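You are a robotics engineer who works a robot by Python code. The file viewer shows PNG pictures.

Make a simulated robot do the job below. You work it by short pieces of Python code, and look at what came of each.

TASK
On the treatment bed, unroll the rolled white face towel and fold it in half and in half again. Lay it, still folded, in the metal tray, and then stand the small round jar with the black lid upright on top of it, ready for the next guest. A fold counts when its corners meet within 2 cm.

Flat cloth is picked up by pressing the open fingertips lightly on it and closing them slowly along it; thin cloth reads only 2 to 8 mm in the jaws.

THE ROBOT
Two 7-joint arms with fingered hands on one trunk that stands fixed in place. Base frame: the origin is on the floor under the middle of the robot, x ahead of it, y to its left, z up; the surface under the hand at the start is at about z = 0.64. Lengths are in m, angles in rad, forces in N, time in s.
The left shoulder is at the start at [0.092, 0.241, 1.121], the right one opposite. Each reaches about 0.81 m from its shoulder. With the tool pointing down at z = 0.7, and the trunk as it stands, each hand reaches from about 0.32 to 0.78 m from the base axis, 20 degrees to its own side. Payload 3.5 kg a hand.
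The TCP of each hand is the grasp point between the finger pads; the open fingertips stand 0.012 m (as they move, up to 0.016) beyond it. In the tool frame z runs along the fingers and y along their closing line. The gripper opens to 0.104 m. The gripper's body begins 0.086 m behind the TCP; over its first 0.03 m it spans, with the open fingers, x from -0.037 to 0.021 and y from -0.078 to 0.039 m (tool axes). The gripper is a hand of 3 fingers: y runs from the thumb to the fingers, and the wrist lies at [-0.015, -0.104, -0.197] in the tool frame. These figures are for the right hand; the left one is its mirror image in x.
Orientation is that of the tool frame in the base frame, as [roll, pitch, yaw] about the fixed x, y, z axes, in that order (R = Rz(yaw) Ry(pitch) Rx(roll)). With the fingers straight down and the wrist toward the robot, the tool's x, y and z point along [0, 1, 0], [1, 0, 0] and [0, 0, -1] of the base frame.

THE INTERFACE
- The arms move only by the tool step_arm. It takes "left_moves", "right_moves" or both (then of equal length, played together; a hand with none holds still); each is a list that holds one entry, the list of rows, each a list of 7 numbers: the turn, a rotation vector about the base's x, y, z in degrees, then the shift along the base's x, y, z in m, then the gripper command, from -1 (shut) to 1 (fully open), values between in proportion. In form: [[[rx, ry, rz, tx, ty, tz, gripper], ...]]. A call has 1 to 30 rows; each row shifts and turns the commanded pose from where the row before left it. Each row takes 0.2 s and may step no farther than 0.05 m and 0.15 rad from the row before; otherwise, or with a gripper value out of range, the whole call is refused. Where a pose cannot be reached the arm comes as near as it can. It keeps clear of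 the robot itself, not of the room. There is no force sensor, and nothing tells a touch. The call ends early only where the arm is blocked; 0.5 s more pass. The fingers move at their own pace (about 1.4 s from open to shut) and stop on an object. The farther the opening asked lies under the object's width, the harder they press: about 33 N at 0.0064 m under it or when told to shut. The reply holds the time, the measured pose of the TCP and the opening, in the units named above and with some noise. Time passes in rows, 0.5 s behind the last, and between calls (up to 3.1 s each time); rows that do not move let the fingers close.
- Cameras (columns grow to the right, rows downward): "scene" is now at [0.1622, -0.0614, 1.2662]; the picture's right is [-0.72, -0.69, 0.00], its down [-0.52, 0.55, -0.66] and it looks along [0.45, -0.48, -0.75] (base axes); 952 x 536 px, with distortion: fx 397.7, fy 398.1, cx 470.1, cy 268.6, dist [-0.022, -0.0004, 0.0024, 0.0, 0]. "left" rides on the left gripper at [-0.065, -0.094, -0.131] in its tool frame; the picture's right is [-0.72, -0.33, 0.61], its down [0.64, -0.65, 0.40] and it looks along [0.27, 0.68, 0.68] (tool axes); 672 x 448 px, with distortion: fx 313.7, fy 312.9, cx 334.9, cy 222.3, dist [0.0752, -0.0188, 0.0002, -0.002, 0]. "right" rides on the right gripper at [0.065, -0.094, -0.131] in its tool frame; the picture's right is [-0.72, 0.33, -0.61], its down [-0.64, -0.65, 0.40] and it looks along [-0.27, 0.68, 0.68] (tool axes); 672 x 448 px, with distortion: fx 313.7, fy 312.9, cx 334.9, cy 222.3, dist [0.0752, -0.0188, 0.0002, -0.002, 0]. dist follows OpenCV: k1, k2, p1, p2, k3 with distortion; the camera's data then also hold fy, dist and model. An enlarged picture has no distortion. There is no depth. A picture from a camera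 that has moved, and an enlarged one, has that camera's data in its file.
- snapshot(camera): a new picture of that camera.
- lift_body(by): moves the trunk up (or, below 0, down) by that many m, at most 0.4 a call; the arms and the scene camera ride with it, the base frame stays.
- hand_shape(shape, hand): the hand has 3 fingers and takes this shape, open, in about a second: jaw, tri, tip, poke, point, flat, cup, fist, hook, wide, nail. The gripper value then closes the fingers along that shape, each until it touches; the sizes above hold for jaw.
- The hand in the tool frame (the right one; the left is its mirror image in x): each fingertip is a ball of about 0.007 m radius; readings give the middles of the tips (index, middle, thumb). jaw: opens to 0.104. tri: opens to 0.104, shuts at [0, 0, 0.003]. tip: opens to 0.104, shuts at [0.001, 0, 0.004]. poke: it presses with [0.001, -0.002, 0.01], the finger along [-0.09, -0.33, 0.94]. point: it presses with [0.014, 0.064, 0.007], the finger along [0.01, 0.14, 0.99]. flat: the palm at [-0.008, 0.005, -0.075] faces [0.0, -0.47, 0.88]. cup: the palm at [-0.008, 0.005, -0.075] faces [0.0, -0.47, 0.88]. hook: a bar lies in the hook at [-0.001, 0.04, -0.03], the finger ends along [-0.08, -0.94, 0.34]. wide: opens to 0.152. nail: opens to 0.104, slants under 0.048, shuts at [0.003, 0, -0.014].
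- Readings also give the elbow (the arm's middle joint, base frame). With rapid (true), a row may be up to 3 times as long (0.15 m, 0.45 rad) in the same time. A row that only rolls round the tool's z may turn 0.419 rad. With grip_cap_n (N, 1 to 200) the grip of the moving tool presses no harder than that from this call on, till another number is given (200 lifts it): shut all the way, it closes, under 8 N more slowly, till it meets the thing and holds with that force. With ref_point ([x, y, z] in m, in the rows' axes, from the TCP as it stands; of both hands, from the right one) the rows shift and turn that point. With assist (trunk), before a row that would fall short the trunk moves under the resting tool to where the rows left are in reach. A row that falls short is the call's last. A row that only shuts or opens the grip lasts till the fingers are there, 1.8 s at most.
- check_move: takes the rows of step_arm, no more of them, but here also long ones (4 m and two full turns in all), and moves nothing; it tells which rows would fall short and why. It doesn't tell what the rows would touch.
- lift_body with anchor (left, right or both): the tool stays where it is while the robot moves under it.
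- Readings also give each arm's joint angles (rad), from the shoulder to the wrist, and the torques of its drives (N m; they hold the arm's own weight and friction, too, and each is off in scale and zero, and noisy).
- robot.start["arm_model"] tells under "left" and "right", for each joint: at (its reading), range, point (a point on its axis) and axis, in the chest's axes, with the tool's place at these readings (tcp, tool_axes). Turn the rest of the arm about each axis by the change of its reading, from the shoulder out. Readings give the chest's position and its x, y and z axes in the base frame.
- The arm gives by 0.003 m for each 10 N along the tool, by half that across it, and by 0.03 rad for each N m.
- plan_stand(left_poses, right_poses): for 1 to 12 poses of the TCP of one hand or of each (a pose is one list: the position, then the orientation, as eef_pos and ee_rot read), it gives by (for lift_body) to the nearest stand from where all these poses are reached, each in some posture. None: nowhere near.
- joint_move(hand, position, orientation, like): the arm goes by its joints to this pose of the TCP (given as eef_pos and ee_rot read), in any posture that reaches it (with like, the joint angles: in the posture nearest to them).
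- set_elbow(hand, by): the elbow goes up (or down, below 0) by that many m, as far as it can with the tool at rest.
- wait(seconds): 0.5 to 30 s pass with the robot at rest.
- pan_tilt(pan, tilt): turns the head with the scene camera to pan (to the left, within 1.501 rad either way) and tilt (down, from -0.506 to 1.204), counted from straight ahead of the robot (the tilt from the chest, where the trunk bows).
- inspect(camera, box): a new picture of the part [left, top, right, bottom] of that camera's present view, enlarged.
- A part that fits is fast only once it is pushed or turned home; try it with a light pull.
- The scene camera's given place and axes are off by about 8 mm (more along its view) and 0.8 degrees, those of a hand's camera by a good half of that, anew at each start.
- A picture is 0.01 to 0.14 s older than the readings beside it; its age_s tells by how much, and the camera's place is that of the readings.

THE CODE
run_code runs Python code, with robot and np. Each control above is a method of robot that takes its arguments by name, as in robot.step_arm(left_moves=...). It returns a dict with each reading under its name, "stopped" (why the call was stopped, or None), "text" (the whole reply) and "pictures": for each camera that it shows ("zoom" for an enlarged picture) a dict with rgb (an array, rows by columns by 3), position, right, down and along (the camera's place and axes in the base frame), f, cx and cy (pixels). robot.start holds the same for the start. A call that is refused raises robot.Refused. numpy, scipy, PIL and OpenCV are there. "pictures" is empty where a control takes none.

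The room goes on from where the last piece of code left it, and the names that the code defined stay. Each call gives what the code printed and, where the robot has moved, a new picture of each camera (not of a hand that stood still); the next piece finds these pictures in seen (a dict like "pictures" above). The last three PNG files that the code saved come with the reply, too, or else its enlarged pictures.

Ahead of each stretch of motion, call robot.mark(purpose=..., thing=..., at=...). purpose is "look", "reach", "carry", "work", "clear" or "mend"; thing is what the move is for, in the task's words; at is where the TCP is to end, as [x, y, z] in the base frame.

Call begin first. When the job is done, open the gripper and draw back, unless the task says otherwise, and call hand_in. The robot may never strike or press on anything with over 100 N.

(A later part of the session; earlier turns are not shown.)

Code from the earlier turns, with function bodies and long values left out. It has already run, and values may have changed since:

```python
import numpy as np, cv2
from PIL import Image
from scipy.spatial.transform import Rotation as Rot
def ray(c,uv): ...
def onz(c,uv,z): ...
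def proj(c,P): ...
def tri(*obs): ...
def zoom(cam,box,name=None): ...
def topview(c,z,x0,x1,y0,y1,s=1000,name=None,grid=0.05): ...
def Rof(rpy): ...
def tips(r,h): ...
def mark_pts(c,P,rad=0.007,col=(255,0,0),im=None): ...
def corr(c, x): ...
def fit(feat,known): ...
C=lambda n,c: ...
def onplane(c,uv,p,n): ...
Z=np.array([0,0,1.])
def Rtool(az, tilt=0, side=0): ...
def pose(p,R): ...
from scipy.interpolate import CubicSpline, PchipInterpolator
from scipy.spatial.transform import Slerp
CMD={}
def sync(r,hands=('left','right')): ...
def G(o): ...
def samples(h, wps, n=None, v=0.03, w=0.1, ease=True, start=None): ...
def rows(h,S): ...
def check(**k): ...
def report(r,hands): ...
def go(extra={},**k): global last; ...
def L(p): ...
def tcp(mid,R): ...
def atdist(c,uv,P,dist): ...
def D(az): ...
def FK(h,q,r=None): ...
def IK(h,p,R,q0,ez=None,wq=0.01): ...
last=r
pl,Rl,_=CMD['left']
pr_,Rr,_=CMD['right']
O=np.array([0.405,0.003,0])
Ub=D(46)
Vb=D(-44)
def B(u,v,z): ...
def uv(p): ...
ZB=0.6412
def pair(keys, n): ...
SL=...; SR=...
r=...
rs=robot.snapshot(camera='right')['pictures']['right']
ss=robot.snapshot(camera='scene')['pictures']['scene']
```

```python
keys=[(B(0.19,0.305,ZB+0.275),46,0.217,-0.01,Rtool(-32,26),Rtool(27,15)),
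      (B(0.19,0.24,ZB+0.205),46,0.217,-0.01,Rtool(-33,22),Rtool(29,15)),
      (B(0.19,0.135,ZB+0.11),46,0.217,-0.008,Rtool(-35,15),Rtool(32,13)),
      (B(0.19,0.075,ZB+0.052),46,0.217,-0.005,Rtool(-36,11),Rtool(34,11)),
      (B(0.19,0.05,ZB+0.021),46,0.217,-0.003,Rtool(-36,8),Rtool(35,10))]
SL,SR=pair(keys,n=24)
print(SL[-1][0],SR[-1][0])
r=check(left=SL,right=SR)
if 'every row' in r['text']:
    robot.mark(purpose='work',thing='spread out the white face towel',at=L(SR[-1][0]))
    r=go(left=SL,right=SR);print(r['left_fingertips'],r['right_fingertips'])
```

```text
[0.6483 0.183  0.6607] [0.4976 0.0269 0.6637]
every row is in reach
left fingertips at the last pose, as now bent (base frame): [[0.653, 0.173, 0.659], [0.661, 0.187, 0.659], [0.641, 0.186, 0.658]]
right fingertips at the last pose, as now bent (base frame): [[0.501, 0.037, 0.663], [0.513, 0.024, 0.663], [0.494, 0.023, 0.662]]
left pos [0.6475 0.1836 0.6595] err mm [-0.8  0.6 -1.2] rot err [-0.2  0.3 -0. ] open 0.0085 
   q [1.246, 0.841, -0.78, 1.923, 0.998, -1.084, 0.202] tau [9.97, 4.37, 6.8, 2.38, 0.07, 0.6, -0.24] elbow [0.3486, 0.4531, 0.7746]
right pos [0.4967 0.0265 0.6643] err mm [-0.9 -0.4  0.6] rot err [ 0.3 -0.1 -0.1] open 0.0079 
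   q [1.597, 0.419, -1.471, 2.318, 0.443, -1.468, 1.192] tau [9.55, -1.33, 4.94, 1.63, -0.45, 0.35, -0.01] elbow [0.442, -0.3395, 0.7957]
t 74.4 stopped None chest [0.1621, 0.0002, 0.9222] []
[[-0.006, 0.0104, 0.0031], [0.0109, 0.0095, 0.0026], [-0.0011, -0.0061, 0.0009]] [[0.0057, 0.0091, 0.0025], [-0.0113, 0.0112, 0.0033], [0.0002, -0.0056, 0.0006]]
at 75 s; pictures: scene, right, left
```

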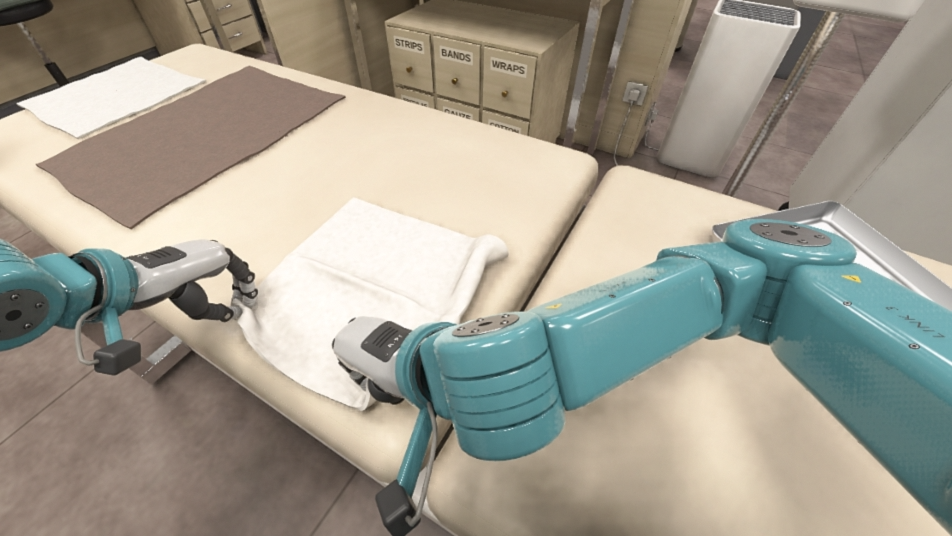

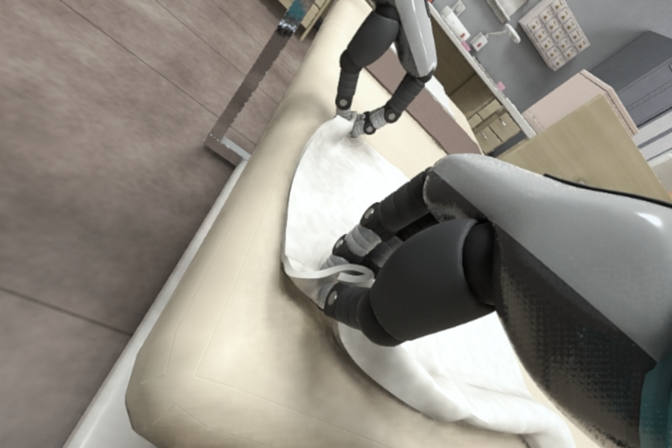

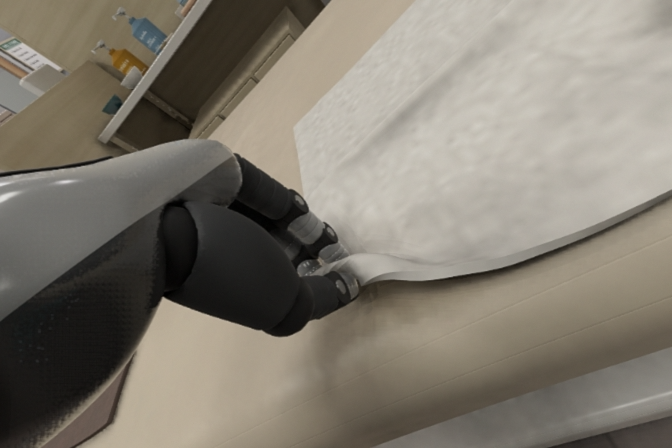

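```python
S5=dict(seen)
a=zoom('scene',[420,210,540,330],'a.png');b=zoom('right',[310,300,600,448],'b.png')
def topuv(c,z,u0,u1,v0,v1,s=2000,name=None,grid=0.05):
    # picture: u to the left, v up
    H=int((v1-v0)*s);W=int((u1-u0)*s)
    vs=v1-(np.arange(H)+.5)/s; us=u1-(np.arange(W)+.5)/s
    Vv,Uu=np.meshgrid(vs,us,indexing='ij')
    P=O+Uu.reshape(-1,1)*Ub+Vv.reshape(-1,1)*Vb+z*Z
    Q=P-np.array(c['position']);w=Q@c['along'];x=Q@c['right']/w;y=Q@c['down']/w
    if c.get('dist') is not None:
        k1,k2,p1,p2,k3=c['dist'];r2=x*x+y*y;f=1+k1*r2+k2*r2*r2;bad=r2>3
        x,y=x*f+2*p1*x*y+p2*(r2+2*x*x),y*f+p1*(r2+2*y*y)+2*p2*x*y;x[bad]=-99
    u=x*c['f']+c['cx'];v=y*c.get('fy',c['f'])+c['cy'];u[w<=0]=-99
    im=cv2.remap(c['rgb'],u.reshape(H,W).astype(np.float32),v.reshape(H,W).astype(np.float32),cv2.INTER_CUBIC)
    ov=im.copy()
    for g in np.arange(np.ceil(v0/grid)*grid,v1,grid):
        r=int((v1-g)*s);cv2.line(ov,(0,r),(W,r),(0,0,255),1)
        for i in(im,ov):cv2.putText(i,'v%.2f'%g,(2,r-2),0,0.45,(255,0,0),1)
    for g in np.arange(np.ceil(u0/grid)*grid,u1,grid):
        q=int((u1-g)*s);cv2.line(ov,(q,0),(q,H),(0,0,255),1)
        for i in(im,ov):cv2.putText(i,'u%.2f'%g,(q+2,12),0,0.45,(255,0,0),1)
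    im=cv2.addWeighted(im,0.75,ov,0.25,0)
    if name: Image.fromarray(im).save(name)
    return im
z=zoom('scene',[200,170,580,440]);topuv(C('scene',z),ZB+0.005,-0.05,0.4,-0.05,0.4,name='c.png');
```

```text
at 75 s; pictures: a.png, b.png, c.png
```

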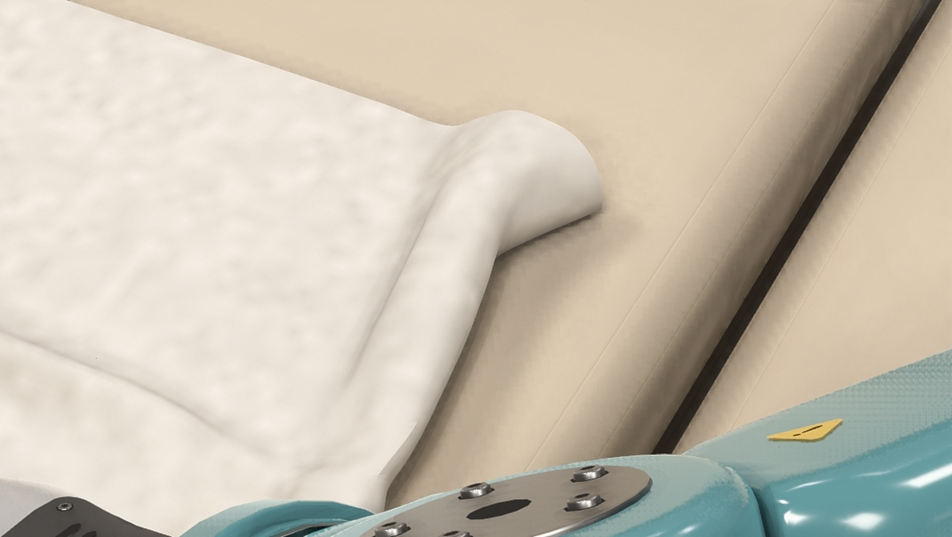

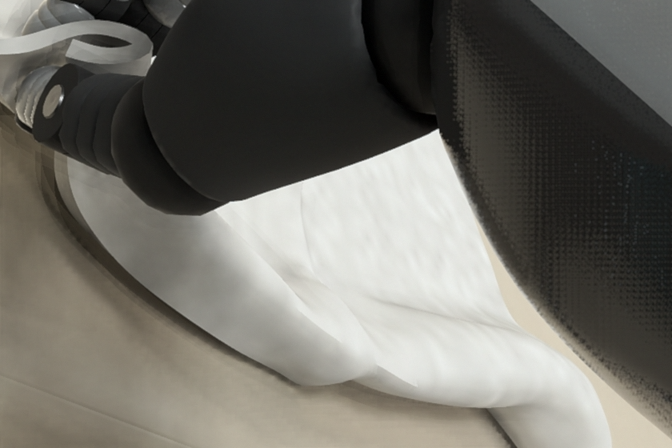

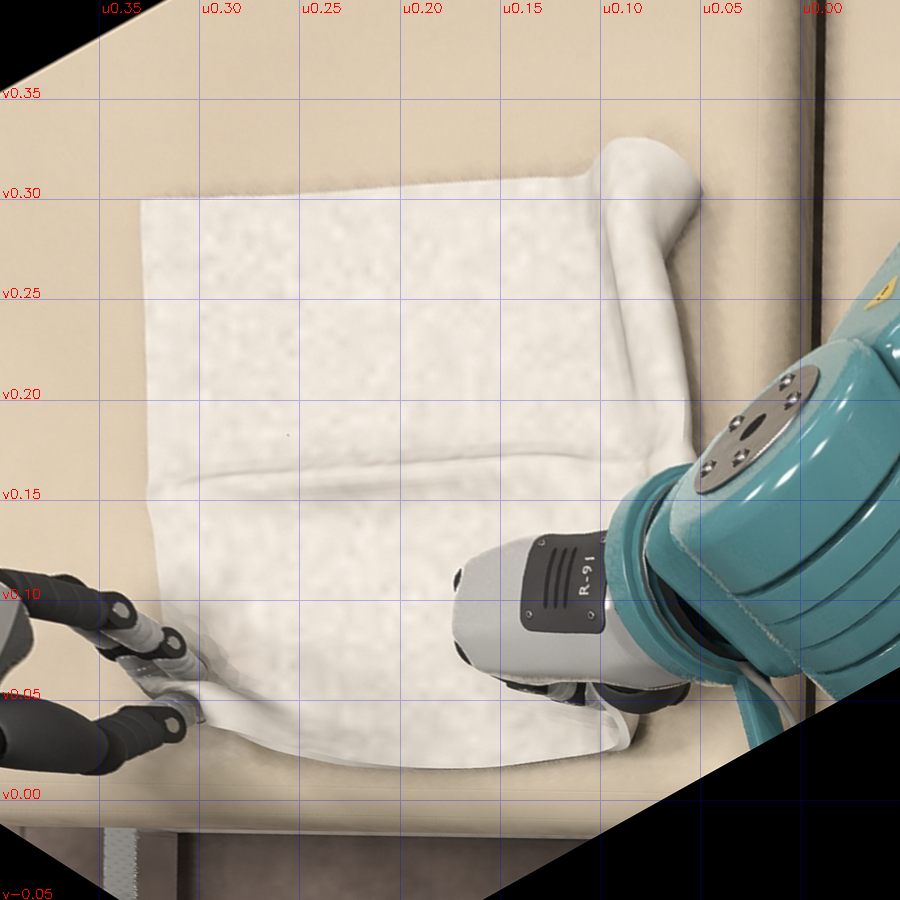

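```python
a_,b_=C('scene',a),C('right',b)
for nm,q in dict(tip=(603,211),edge_under=(497,257),arch0=(447,126),mid=(388,500)).items(): print(nm,uv(onz(a_,q,ZB+0.002)))
P,er=tri((a_,(497,257)),(b_,(490,409)));print('occl',uv(P),er)
P,er=tri((a_,(447,126)),(b_,(515,325)));print('arch0',uv(P),er)
P,er=tri((a_,(415,425)),(b_,(405,378)));print('crease side',uv(P),er)
a3=zoom('scene',[470,222,525,272],'a.png')
k=zoom('scene',[270,185,400,275],'b.png');kl=zoom('left',[270,90,400,200],'c.png')
```

```text
tip [0.0477 0.305  0.002 ]
edge_under [0.0682 0.2709 0.002 ]
arch0 [0.1102 0.3147 0.002 ]
mid [0.0525 0.1757 0.002 ]
occl [0.0652 0.266  0.0082] [0.0006, 0.0006]
arch0 [0.1046 0.3074 0.0102] [0.0015, 0.0015]
crease side [0.0533 0.1912 0.0188] [0.0008, 0.0008]
at 75 s; pictures: a.png, b.png, c.png
```

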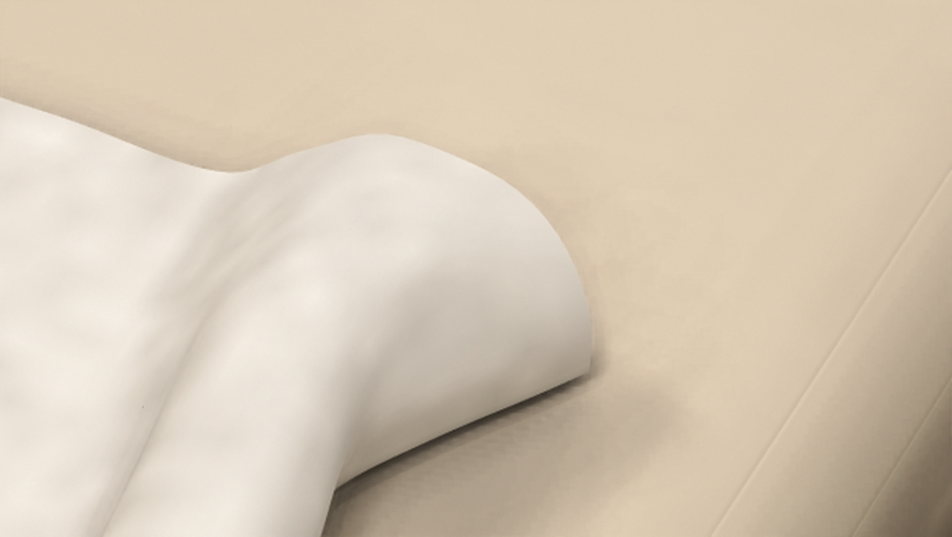

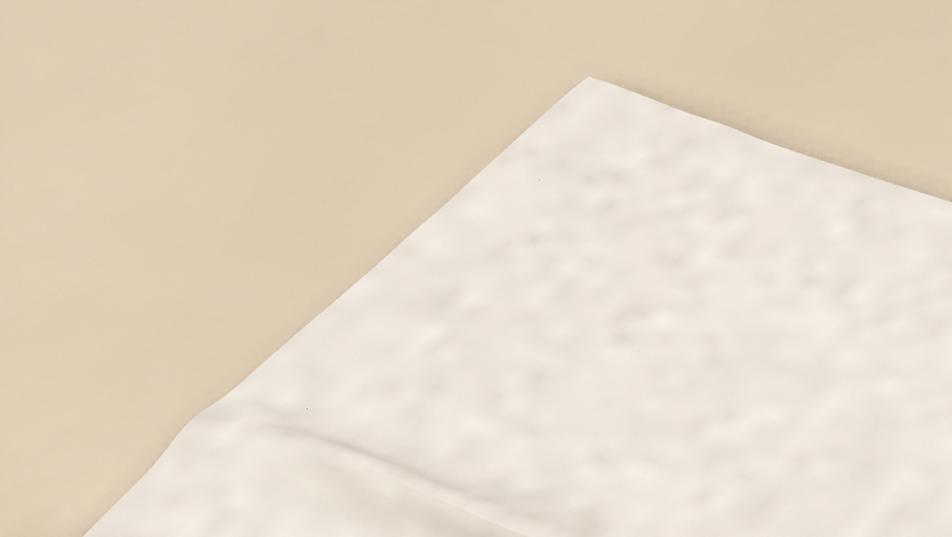

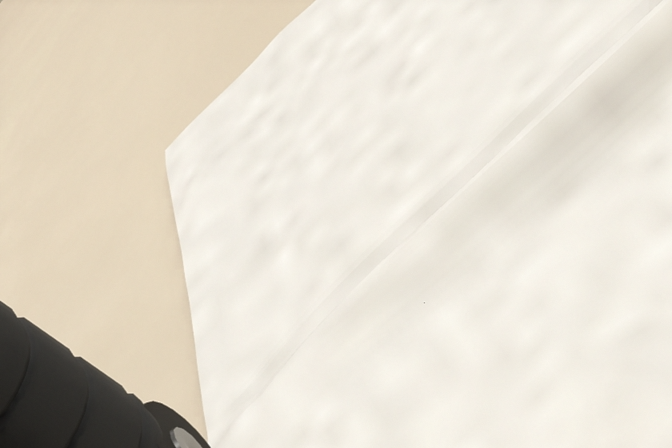

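```python
pl,Rl,_=CMD['left'];pr_,Rr,_=CMD['right']
SL=samples('left',[(pl+[0,0,-0.002]-0.012*D(-36),Rl,G(0.045))],n=5,ease=False)
SR=samples('right',[(pr_-0.024*D(35)+[0,0,0.001],Rr,G(0.07))],n=5,ease=False)
SL+=samples('left',[(SL[-1][0]+[-0.005,0.005,0.04],Rl,G(0.05)),(B(0.25,-0.01,ZB+0.09),Rtool(-25,8),G(0.055))],n=13,start=SL[-1])
SR+=samples('right',[(SR[-1][0]+[-0.006,-0.006,0.05],Rr,G(0.07)),(B(0.03,0.15,ZB+0.10),Rtool(40,12),G(0.07)),(B(0.02,0.28,ZB+0.075),Rtool(46,15),G(0.07))],n=13,start=SR[-1])
r=check(left=SL,right=SR)
if 'every row' in r['text']:
    robot.mark(purpose='clear',thing='white face towel',at=L(SR[-1][0]))
    r=go(left=SL,right=SR)
    z=zoom('scene',[200,170,580,460],'a.png');topuv(C('scene',z),ZB+0.005,-0.05,0.4,-0.05,0.4,name='c.png');
```

```text
every row is in reach
left fingertips at the last pose, as now bent (base frame): [[0.578, 0.18, 0.729], [0.584, 0.197, 0.729], [0.564, 0.191, 0.729]]
right fingertips at the last pose, as now bent (base frame): [[0.623, -0.167, 0.716], [0.636, -0.177, 0.717], [0.616, -0.181, 0.714]]
left pos [0.5709 0.1925 0.7303] err mm [-0.6  2.7 -0.9] rot err [-0.4  0.  -0.1] open 0.0541 
   q [1.274, 0.998, -0.698, 2.342, 0.93, -1.342, 0.658] tau [8.83, 3.68, 6.26, 0.71, -0.14, 0.6, -0.32] elbow [0.3248, 0.4842, 0.804]
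right pos [ 0.6203 -0.177   0.7162] err mm [-0.   0.1  0. ] rot err [-0.1  0.3 -0.4] open 0.0682 
   q [1.627, 1.103, -1.19, 2.049, 1.295, -0.763, 0.154] tau [9.7, 2.8, 6.47, 0.55, 0.08, 0.8, -0.01] elbow [0.3326, -0.4981, 0.8586]
t 78.6 stopped None chest [0.1621, 0.0002, 0.9223] []
at 79 s; pictures: scene, right, left, a.png, c.png
```

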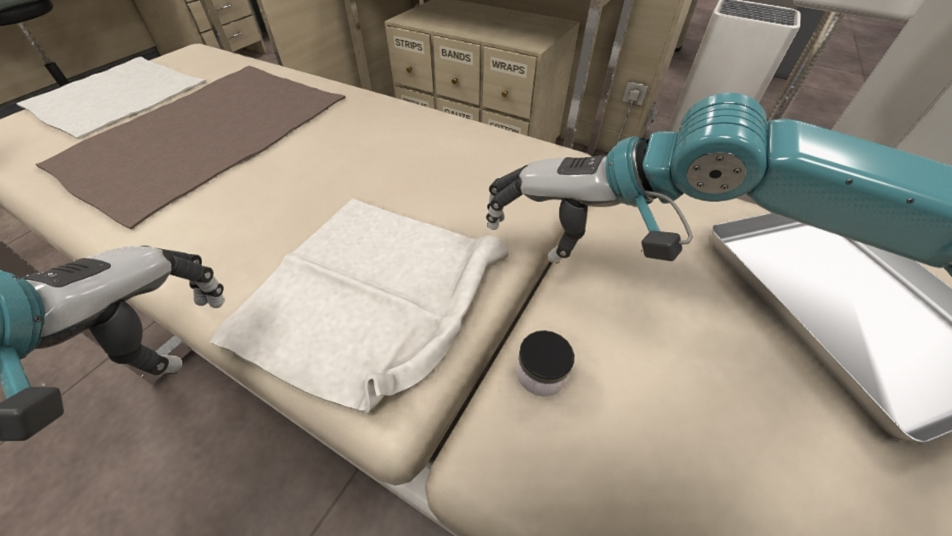

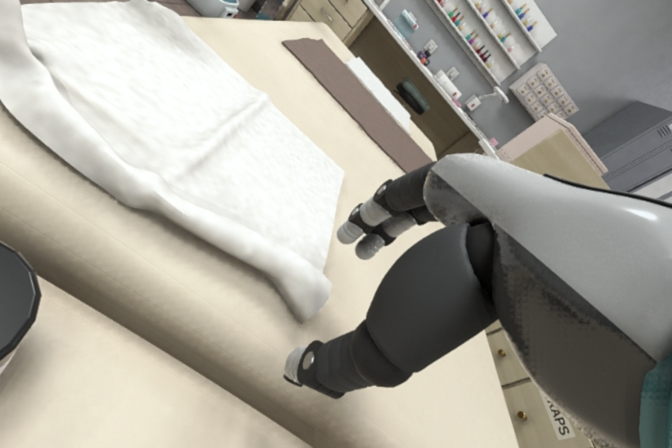

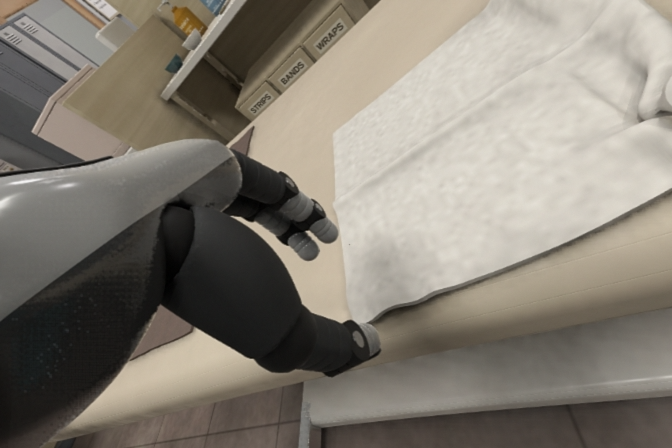

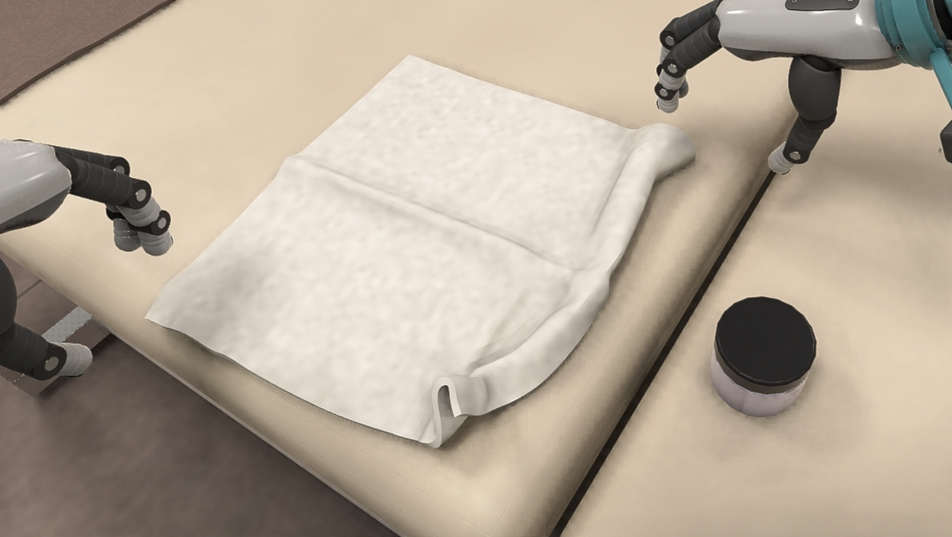

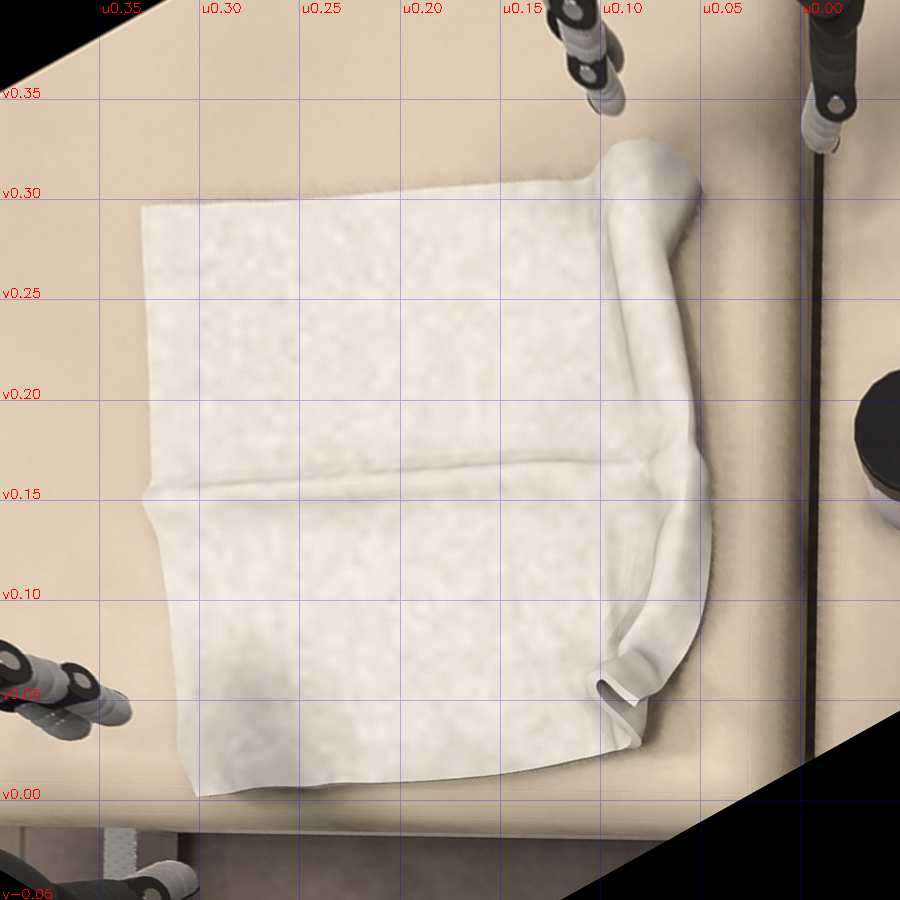

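```python
S6=dict(seen)
a=zoom('scene',[345,350,435,420],'a.png');b=zoom('left',[570,0,672,150],'b.png');c=zoom('right',[230,220,380,340],'c.png')
```

```text
at 79 s; pictures: a.png, b.png, c.png
```

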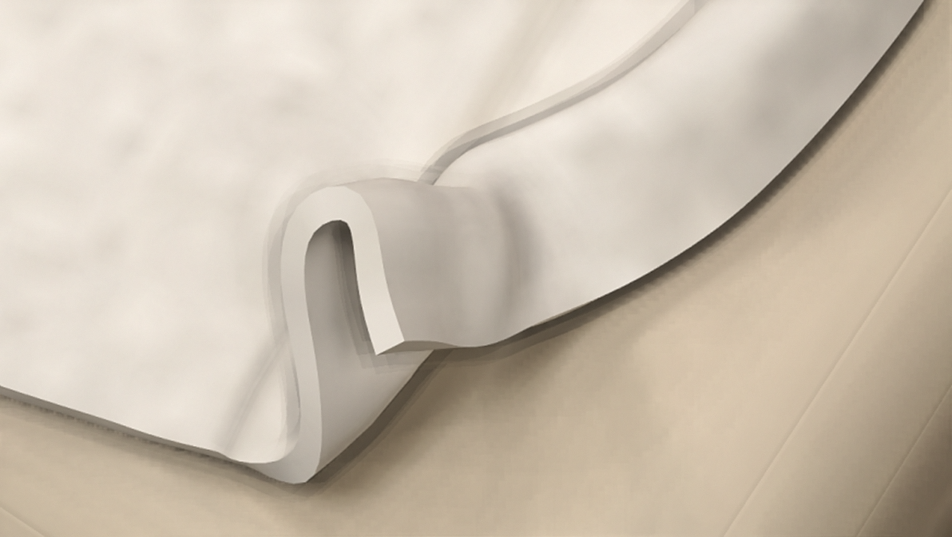

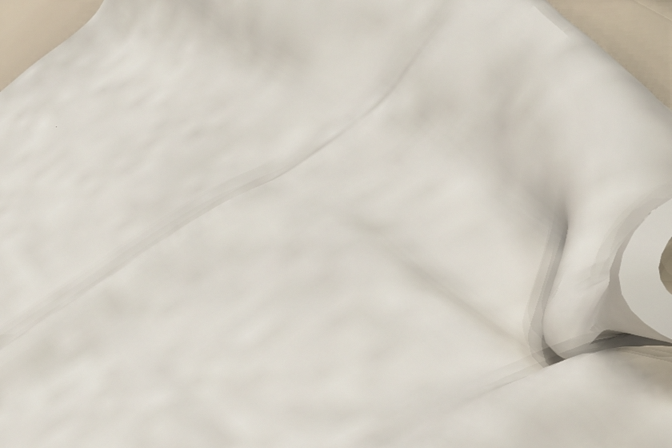

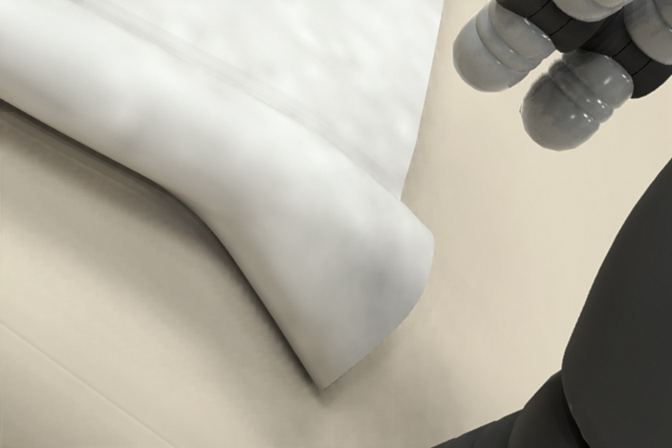

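```python
a_,c_=C('scene',a),C('right',c)
a3=C('scene',zoom('scene',[470,222,525,272]))
P,er=tri((a3,(590,372)),(c_,(324,388)));print('K3',uv(P),er)
for q in [(410,160),(402,200),(425,225),(433,255),(420,295),(395,325),(360,357),(324,388)]: print('far profile',uv(onplane(c_,q,B(0,0.307,0),Vb)))
for q in [(240,172),(300,155),(380,134),(450,150),(520,190),(570,260),(590,330)]: print('far profile scene',uv(onplane(a3,q,B(0,0.307,0),Vb)))
for q in [(324,388),(260,290),(205,225),(165,190),(80,150)]: print('side',uv(onz(c_,q,ZB+0.002)))
r2=C('right',zoom('right',[0,0,170,215],'a.png'))
for q in [(0,385),(225,455),(300,482),(435,352),(530,332),(650,275),(770,185),(920,5)]: print('K4 on bed',q,uv(onz(a_,q,ZB+0.002)))
for nm,q in dict(tip=(390,348),crest=(335,200),wall=(305,330)).items():
    print(nm,[uv(onz(a_,q,ZB+h)) for h in(0.02,0.03,0.04)])
l3=C('left',robot.snapshot(camera='left')['pictures']['left'])
print(tri((a_,(285,260)),(C('left',b),(620,275))),uv(tri((a_,(285,260)),(C('left',b),(620,275)))[0]))
```

```text
K3 [0.0493 0.3074 0.0017] [0.0013, 0.0013]
far profile [0.1153 0.307  0.0121]
far profile [0.099  0.307  0.0139]
far profile [0.0815 0.307  0.0268]
far profile [0.0683 0.307  0.0328]
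far profile [0.0576 0.307  0.0317]
far profile [0.0532 0.307  0.0254]
far profile [0.0502 0.307  0.0156]
far profile [0.0478 0.307  0.005 ]
far profile scene [0.1028 0.307  0.0123]
far profile scene [0.0936 0.307  0.0198]
far profile scene [0.0819 0.307  0.0292]
far profile scene [0.0717 0.307  0.0311]
far profile scene [0.0613 0.307  0.0288]
far profile scene [0.0534 0.307  0.0197]
far profile scene [0.0496 0.307  0.0083]
side [0.0504 0.3086 0.002 ]
side [0.0611 0.287  0.002 ]
side [0.0663 0.2699 0.002 ]
side [0.0672 0.2588 0.002 ]
side [0.0618 0.2396 0.002 ]
K4 on bed (0, 385) [0.1274 0.0177 0.002 ]
K4 on bed (225, 455) [0.093  0.0254 0.002 ]
K4 on bed (300, 482) [0.0814 0.0275 0.002 ]
K4 on bed (435, 352) [0.0765 0.0517 0.002 ]
K4 on bed (530, 332) [0.0664 0.0608 0.002 ]
K4 on bed (650, 275) [0.0563 0.0763 0.002 ]
K4 on bed (770, 185) [0.0488 0.0967 0.002 ]
K4 on bed (920, 5) [0.045  0.1333 0.002 ]
tip [array([0.0749, 0.0443, 0.02  ]), array([0.0707, 0.0416, 0.03  ]), array([0.0664, 0.039 , 0.04  ])]
crest [array([0.0952, 0.0579, 0.02  ]), array([0.0905, 0.0549, 0.03  ]), array([0.0857, 0.0519, 0.04  ])]
wall [array([0.0867, 0.0406, 0.02  ]), array([0.0822, 0.0381, 0.03  ]), array([0.0776, 0.0355, 0.04  ])]
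(array([0.4958, 0.0353, 0.6842]), [0.0022, 0.0022]) [0.0863 0.0429 0.043 ]
at 79 s; pictures: a.png
```

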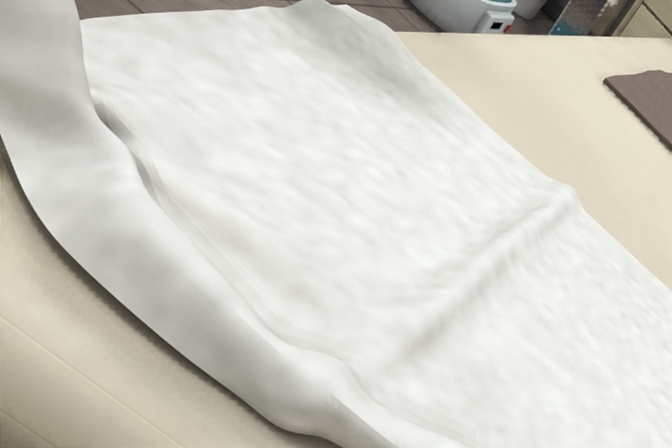

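```python
def by_thumb(pt,R,o): return np.array(pt)-R@np.array([0,-(o/2+0.007),0.003])
Rs_=Rtool(5,12);o=0.055
w=[(by_thumb(B(0.10,0.06,ZB+0.085),Rtool(-3,11),o),Rtool(-3,11),G(o)),(by_thumb(B(0.064,0.087,ZB+0.045),Rs_,o),Rs_,G(o)),(by_thumb(B(0.064,0.088,ZB+0.0095),Rs_,o),Rs_,G(o))]
S=samples('left',w,n=13)
S+=samples('left',[(by_thumb(B(0.028,0.084,ZB+0.0095),Rs_,o),Rs_,G(o))],n=6,start=S[-1])
S+=samples('left',[(by_thumb(B(0.026,0.075,ZB+0.04),Rs_,o),Rs_,G(o))],n=3,start=S[-1])
r=check(left=S)
if 'every row' in r['text']:
    robot.mark(purpose='work',thing='smooth the white face towel flat',at=L(S[-1][0]))
    r=go(left=S)
    zoom('left',[250,150,550,420],'a.png');zoom('right',[0,0,400,350],'b.png')
```

```text
every row is in reach
left fingertips at the last pose, as now bent (base frame): [[0.544, -0.03, 0.694], [0.543, -0.013, 0.694], [0.476, -0.028, 0.681]]
left pos [ 0.5089 -0.0263  0.6912] err mm [-1.1  1.2 -0.1] rot err [-0.2 -0.  -0. ] open 0.0562 
   q [1.897, 0.068, -1.662, 2.154, 0.642, -2.011, 2.007] tau [9.95, -0.57, 6.92, 0.38, -0.45, -0.28, -0.25] elbow [0.479, 0.2317, 0.8696]
t 83.4 stopped None chest [0.1622, 0.0002, 0.9223] []
at 84 s; pictures: scene, left, a.png, b.png
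```

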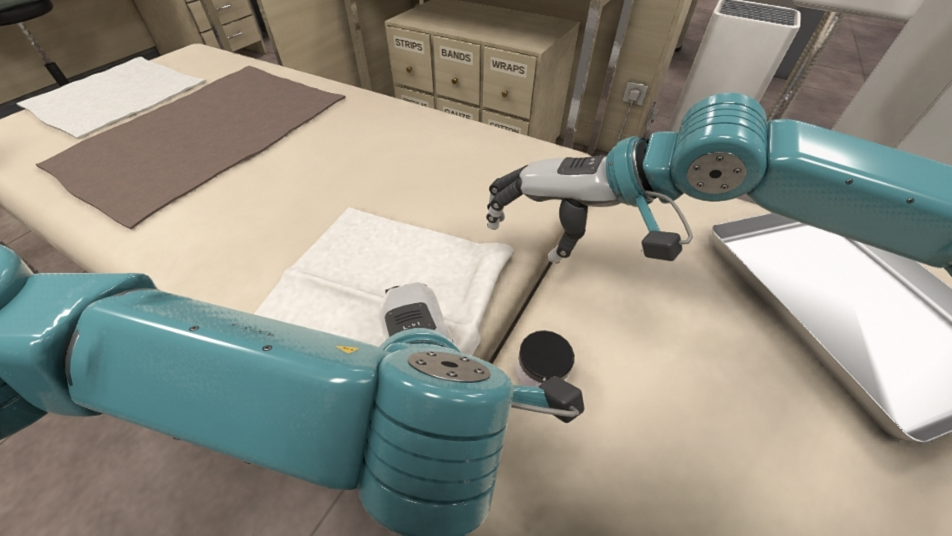

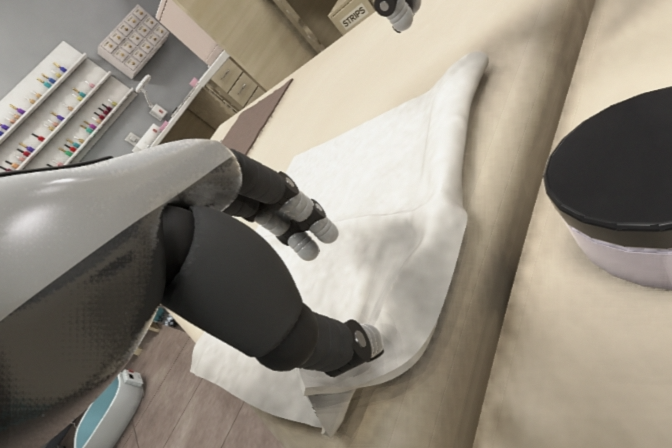

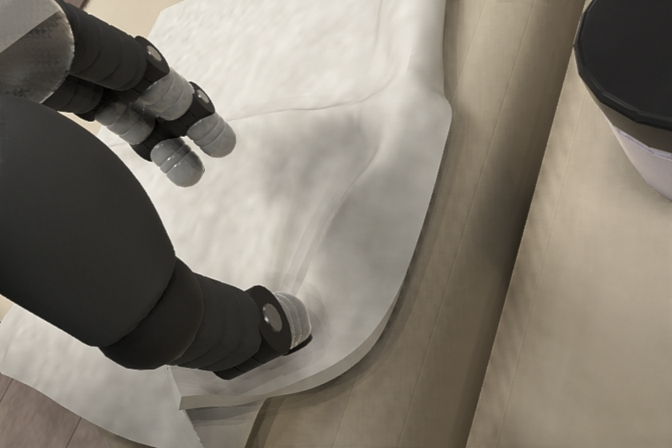

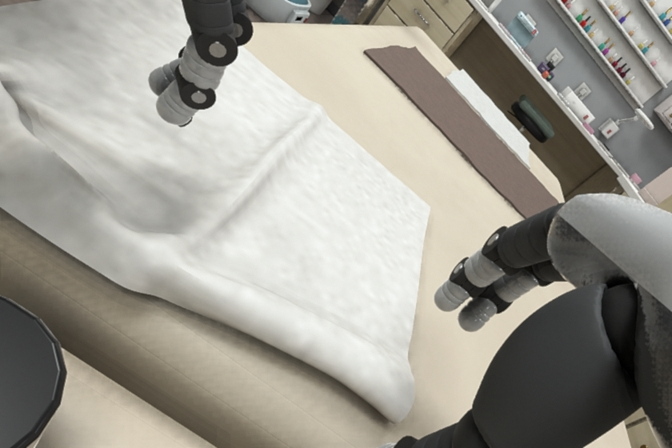

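```python
S7=dict(seen)
a=zoom('left',[270,330,420,448],'a.png')
topuv(C('left',S7['left']),ZB+0.005,-0.05,0.4,-0.05,0.4,name='b.png');topuv(C('scene',S7['scene']),ZB+0.005,-0.05,0.4,-0.05,0.4,name='c.png');
```

```text
at 84 s; pictures: a.png, b.png, c.png
```

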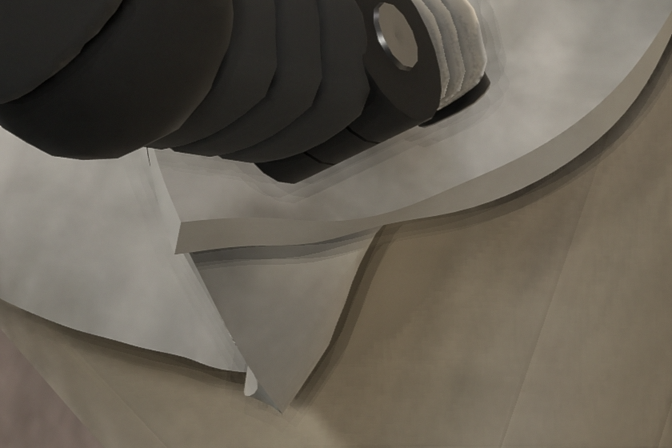

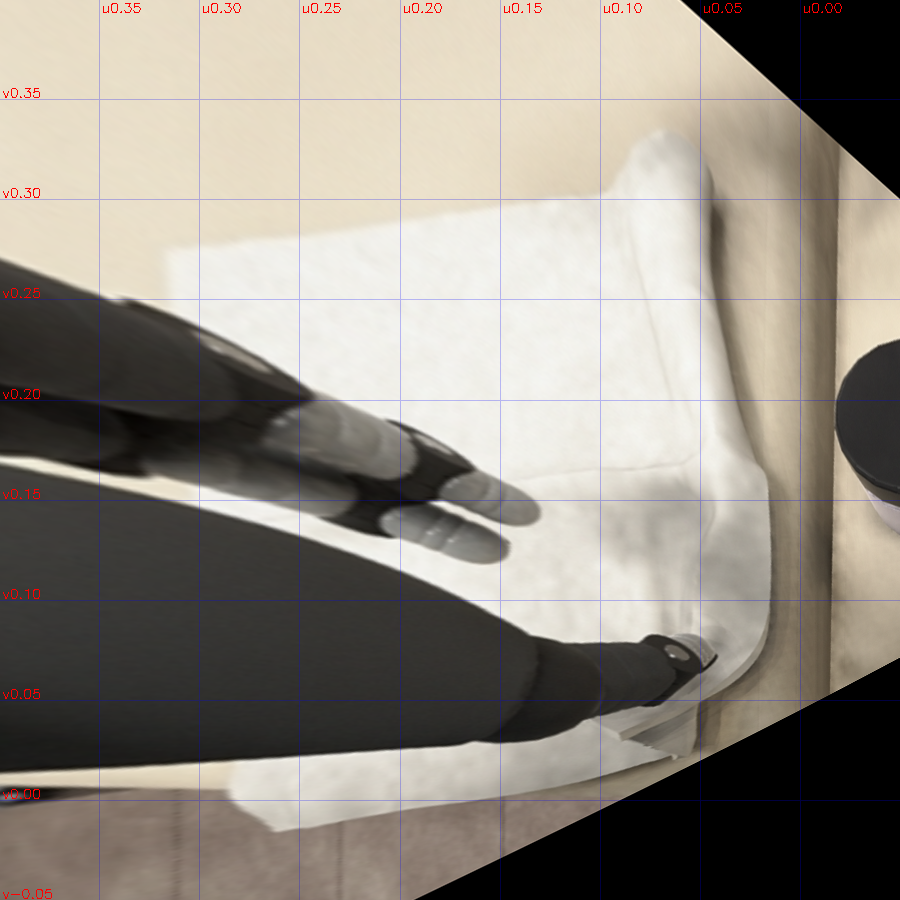

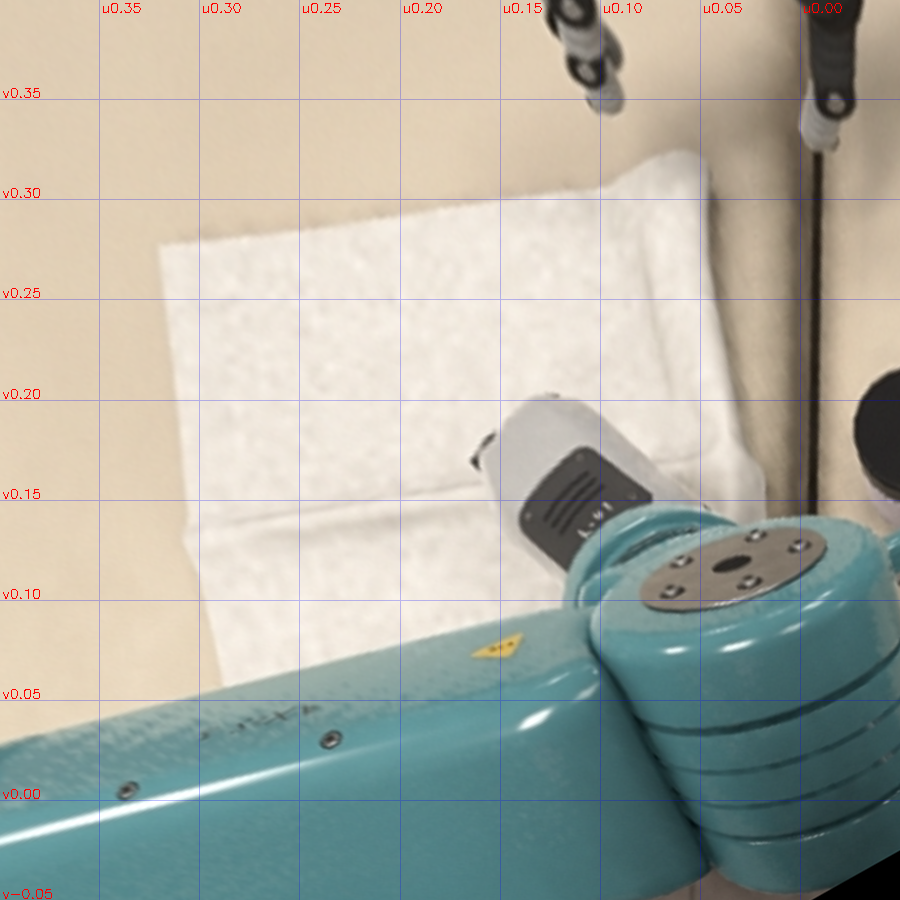

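```python
a_=C('left',a)
print('base',uv(onz(a_,(280,411),ZB+0.001)),'edge on bed',uv(onz(a_,(672,80),ZB+0.001)))
for h in(0.02,0.03,0.04): print('tip',h,uv(onz(a_,(178,238),ZB+h)),'near edge up',uv(onz(a_,(150,152),ZB+h+0.01)))
ql=np.array(last['left_joint angles'])
for az in(-10,10,30,45):
  for t,sd_ in((10,0),(25,0),(10,-20),(25,-20),(10,20)):
    R=Rtool(az,t,sd_);q,er,el=IK('left',B(0.055,0.035,ZB+0.03),R,ql,0.82)
    print(az,t,sd_,'zaxis',np.round(R[:,2],2),np.round(q,2),round(er,4),el,'wrist',FK('left',q)[2][5])
```

```text
base [0.059  0.0203 0.001 ] edge on bed [0.016  0.0818 0.001 ]
tip 0.02 [0.0721 0.0345 0.02  ] near edge up [0.0737 0.0436 0.03  ]
tip 0.03 [0.0606 0.0367 0.03  ] near edge up [0.0612 0.0453 0.04  ]
tip 0.04 [0.0491 0.0388 0.04  ] near edge up [0.0487 0.0469 0.05  ]
-10 10 0 zaxis [ 0.17 -0.03 -0.98] [ 1.72  0.31 -1.63  2.46  0.44 -1.94  1.75] 0.0 [0.4609 0.3058 0.8202] wrist [0.3359 0.0569 0.8473]
-10 25 0 zaxis [ 0.42 -0.07 -0.91] [ 1.92  0.2  -2.01  2.5   0.22 -2.    2.06] 0.003 [0.4776 0.2739 0.8669] wrist [0.3003 0.066  0.8063]
-10 10 -20 zaxis [ 0.1  -0.37 -0.93] [ 1.69  0.6  -1.64  2.5   0.35 -1.47  1.82] 0.0112 [0.429  0.3861 0.8201] wrist [0.3635 0.1142 0.831 ]
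-10 25 -20 zaxis [ 0.33 -0.41 -0.85] [ 1.74  0.52 -1.99  2.5  -0.18 -1.56  2.03] 0.0233 [0.4396 0.3664 0.8203] wrist [0.3263 0.1145 0.7751]
-10 10 20 zaxis [ 0.22  0.31 -0.93] [ 2.08 -0.01 -1.88  2.26  0.85 -2.    1.97] 0.0012 [0.4815 0.2103 0.9183] wrist [ 0.3268 -0.0096  0.8407]
10 10 0 zaxis [ 0.17  0.03 -0.98] [ 2.03  0.09 -1.83  2.33  0.83 -2.    2.36] 0.001 [0.4829 0.2395 0.9033] wrist [0.3322 0.0105 0.8472]
10 25 0 zaxis [ 0.42  0.07 -0.91] [ 2.26 -0.21 -2.11  2.32  0.91 -2.    2.75] 0.0014 [0.4661 0.1543 0.9635] wrist [0.2918 0.0025 0.8056]
10 10 -20 zaxis [ 0.22 -0.31 -0.93] [ 1.73  0.35 -1.73  2.5   0.33 -1.94  2.23] 0.0031 [0.4581 0.3166 0.82  ] wrist [0.3242 0.0711 0.8304]
10 25 -20 zaxis [ 0.45 -0.27 -0.85] [ 2.15  0.01 -2.23  2.5   0.38 -2.    2.8 ] 0.0033 [0.4821 0.2214 0.9282] wrist [0.2908 0.0696 0.7914]
10 10 20 zaxis [ 0.1   0.37 -0.93] [ 2.18 -0.15 -1.91  2.06  1.18 -2.    2.27] 0.0012 [0.4724 0.1681 0.9462] wrist [ 0.3447 -0.0573  0.8403]
30 10 0 zaxis [ 0.15  0.09 -0.98] [ 2.15 -0.07 -1.88  2.14  1.17 -2.    2.72] 0.0011 [0.4779 0.1911 0.9382] wrist [ 0.343  -0.0365  0.8469]
30 25 0 zaxis [ 0.37  0.21 -0.91] [ 2.3  -0.34 -2.07  2.09  1.28 -2.    2.94] 0.0014 [0.4502 0.1163 0.971 ] wrist [ 0.3072 -0.0577  0.8049]
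30 10 -20 zaxis [ 0.31 -0.21 -0.93] [ 2.09  0.04 -1.95  2.39  0.81 -2.    2.94] 0.0012 [0.4827 0.2276 0.9183] wrist [0.313  0.0231 0.8305]
30 25 -20 zaxis [ 0.51 -0.1  -0.85] [ 2.22 -0.14 -2.1   2.32  0.86 -2.    2.99] 0.0133 [0.4732 0.1754 0.9532] wrist [0.3037 0.007  0.8075]
30 10 20 zaxis [-0.03  0.38 -0.93] [ 2.22 -0.23 -1.93  1.84  1.45 -2.    2.46] 0.0012 [0.4643 0.1445 0.955 ] wrist [ 0.3778 -0.0955  0.84  ]
45 10 0 zaxis [ 0.12  0.12 -0.98] [ 2.18 -0.15 -1.89  1.99  1.38 -2.    2.9 ] 0.0012 [0.4725 0.1689 0.9472] wrist [ 0.3613 -0.0675  0.8467]
45 25 0 zaxis [ 0.3   0.3  -0.91] [ 2.3  -0.39 -2.07  1.89  1.49 -2.    2.99] 0.002 [0.4434 0.1022 0.9705] wrist [ 0.3349 -0.0969  0.8065]
45 10 -20 zaxis [ 0.36 -0.13 -0.93] [ 2.1   0.01 -1.88  2.23  1.02 -2.    2.99] 0.0133 [0.4819 0.2168 0.9227] wrist [ 0.3407 -0.011   0.8422]
45 25 -20 zaxis [ 0.52  0.04 -0.85] [ 2.24 -0.21 -2.03  2.1   1.14 -2.    2.99] 0.0237 [0.4658 0.1512 0.9596] wrist [ 0.3293 -0.0471  0.8169]
45 10 20 zaxis [-0.13  0.36 -0.93] [ 2.23 -0.27 -1.96  1.68  1.63 -2.    2.58] 0.0013 [0.4603 0.1341 0.9568] wrist [ 0.4103 -0.1152  0.8399]
at 84 s; pictures: none, as the robot has not moved
```

```python
RL=Rtool(8,3);RR=Rtool(52,8)
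pL=B(0.064,0.046,ZB+0.062);pR=B(0.070,0.286,ZB+0.052)
SL=samples('left',[(pL,RL,G(0.07))],n=7);SR=samples('right',[(pR,RR,G(0.06))],n=7)
r=check(left=SL,right=SR)
if 'every row' in r['text']:
    robot.mark(purpose='reach',thing='right corners of the white face towel',at=L(pR))
    r=go(left=SL,right=SR)
    a2=zoom('left',[250,200,490,400],'a.png');b2=zoom('right',[200,190,440,400],'b.png');c2=zoom('scene',[440,200,560,300],'c.png')
```

```text
every row is in reach
left fingertips at the last pose, as now bent (base frame): [[0.517, 0.017, 0.701], [0.515, 0.034, 0.701], [0.447, 0.013, 0.698]]
right fingertips at the last pose, as now bent (base frame): [[0.68, -0.109, 0.695], [0.694, -0.119, 0.695], [0.633, -0.179, 0.685]]
left pos [0.4827 0.0197 0.7019] err mm [ 0.2  2.6 -1.3] rot err [-0.1 -0.3 -0.1] open 0.0699 
   q [2.073, 0.199, -1.682, 2.299, 0.962, -1.895, 2.173] tau [9.88, 0.25, 6.25, -0.43, -0.47, -0.25, -0.31] elbow [0.4782, 0.2726, 0.922]
right pos [ 0.6577 -0.1461  0.694 ] err mm [-1.7 -0.8  0.8] rot err [ 0.1 -0.1 -0.1] open 0.0604 
   q [1.693, 0.859, -1.241, 1.77, 1.403, -0.89, -0.054] tau [12.24, 1.74, 6.48, 1.2, 0.06, 0.75, 0.04] elbow [0.3847, -0.4509, 0.8509]
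t 85.4 stopped None chest [0.1618, -0.001, 0.9233] []
at 85 s; pictures: scene, right, left, a.png, b.png, c.png
```

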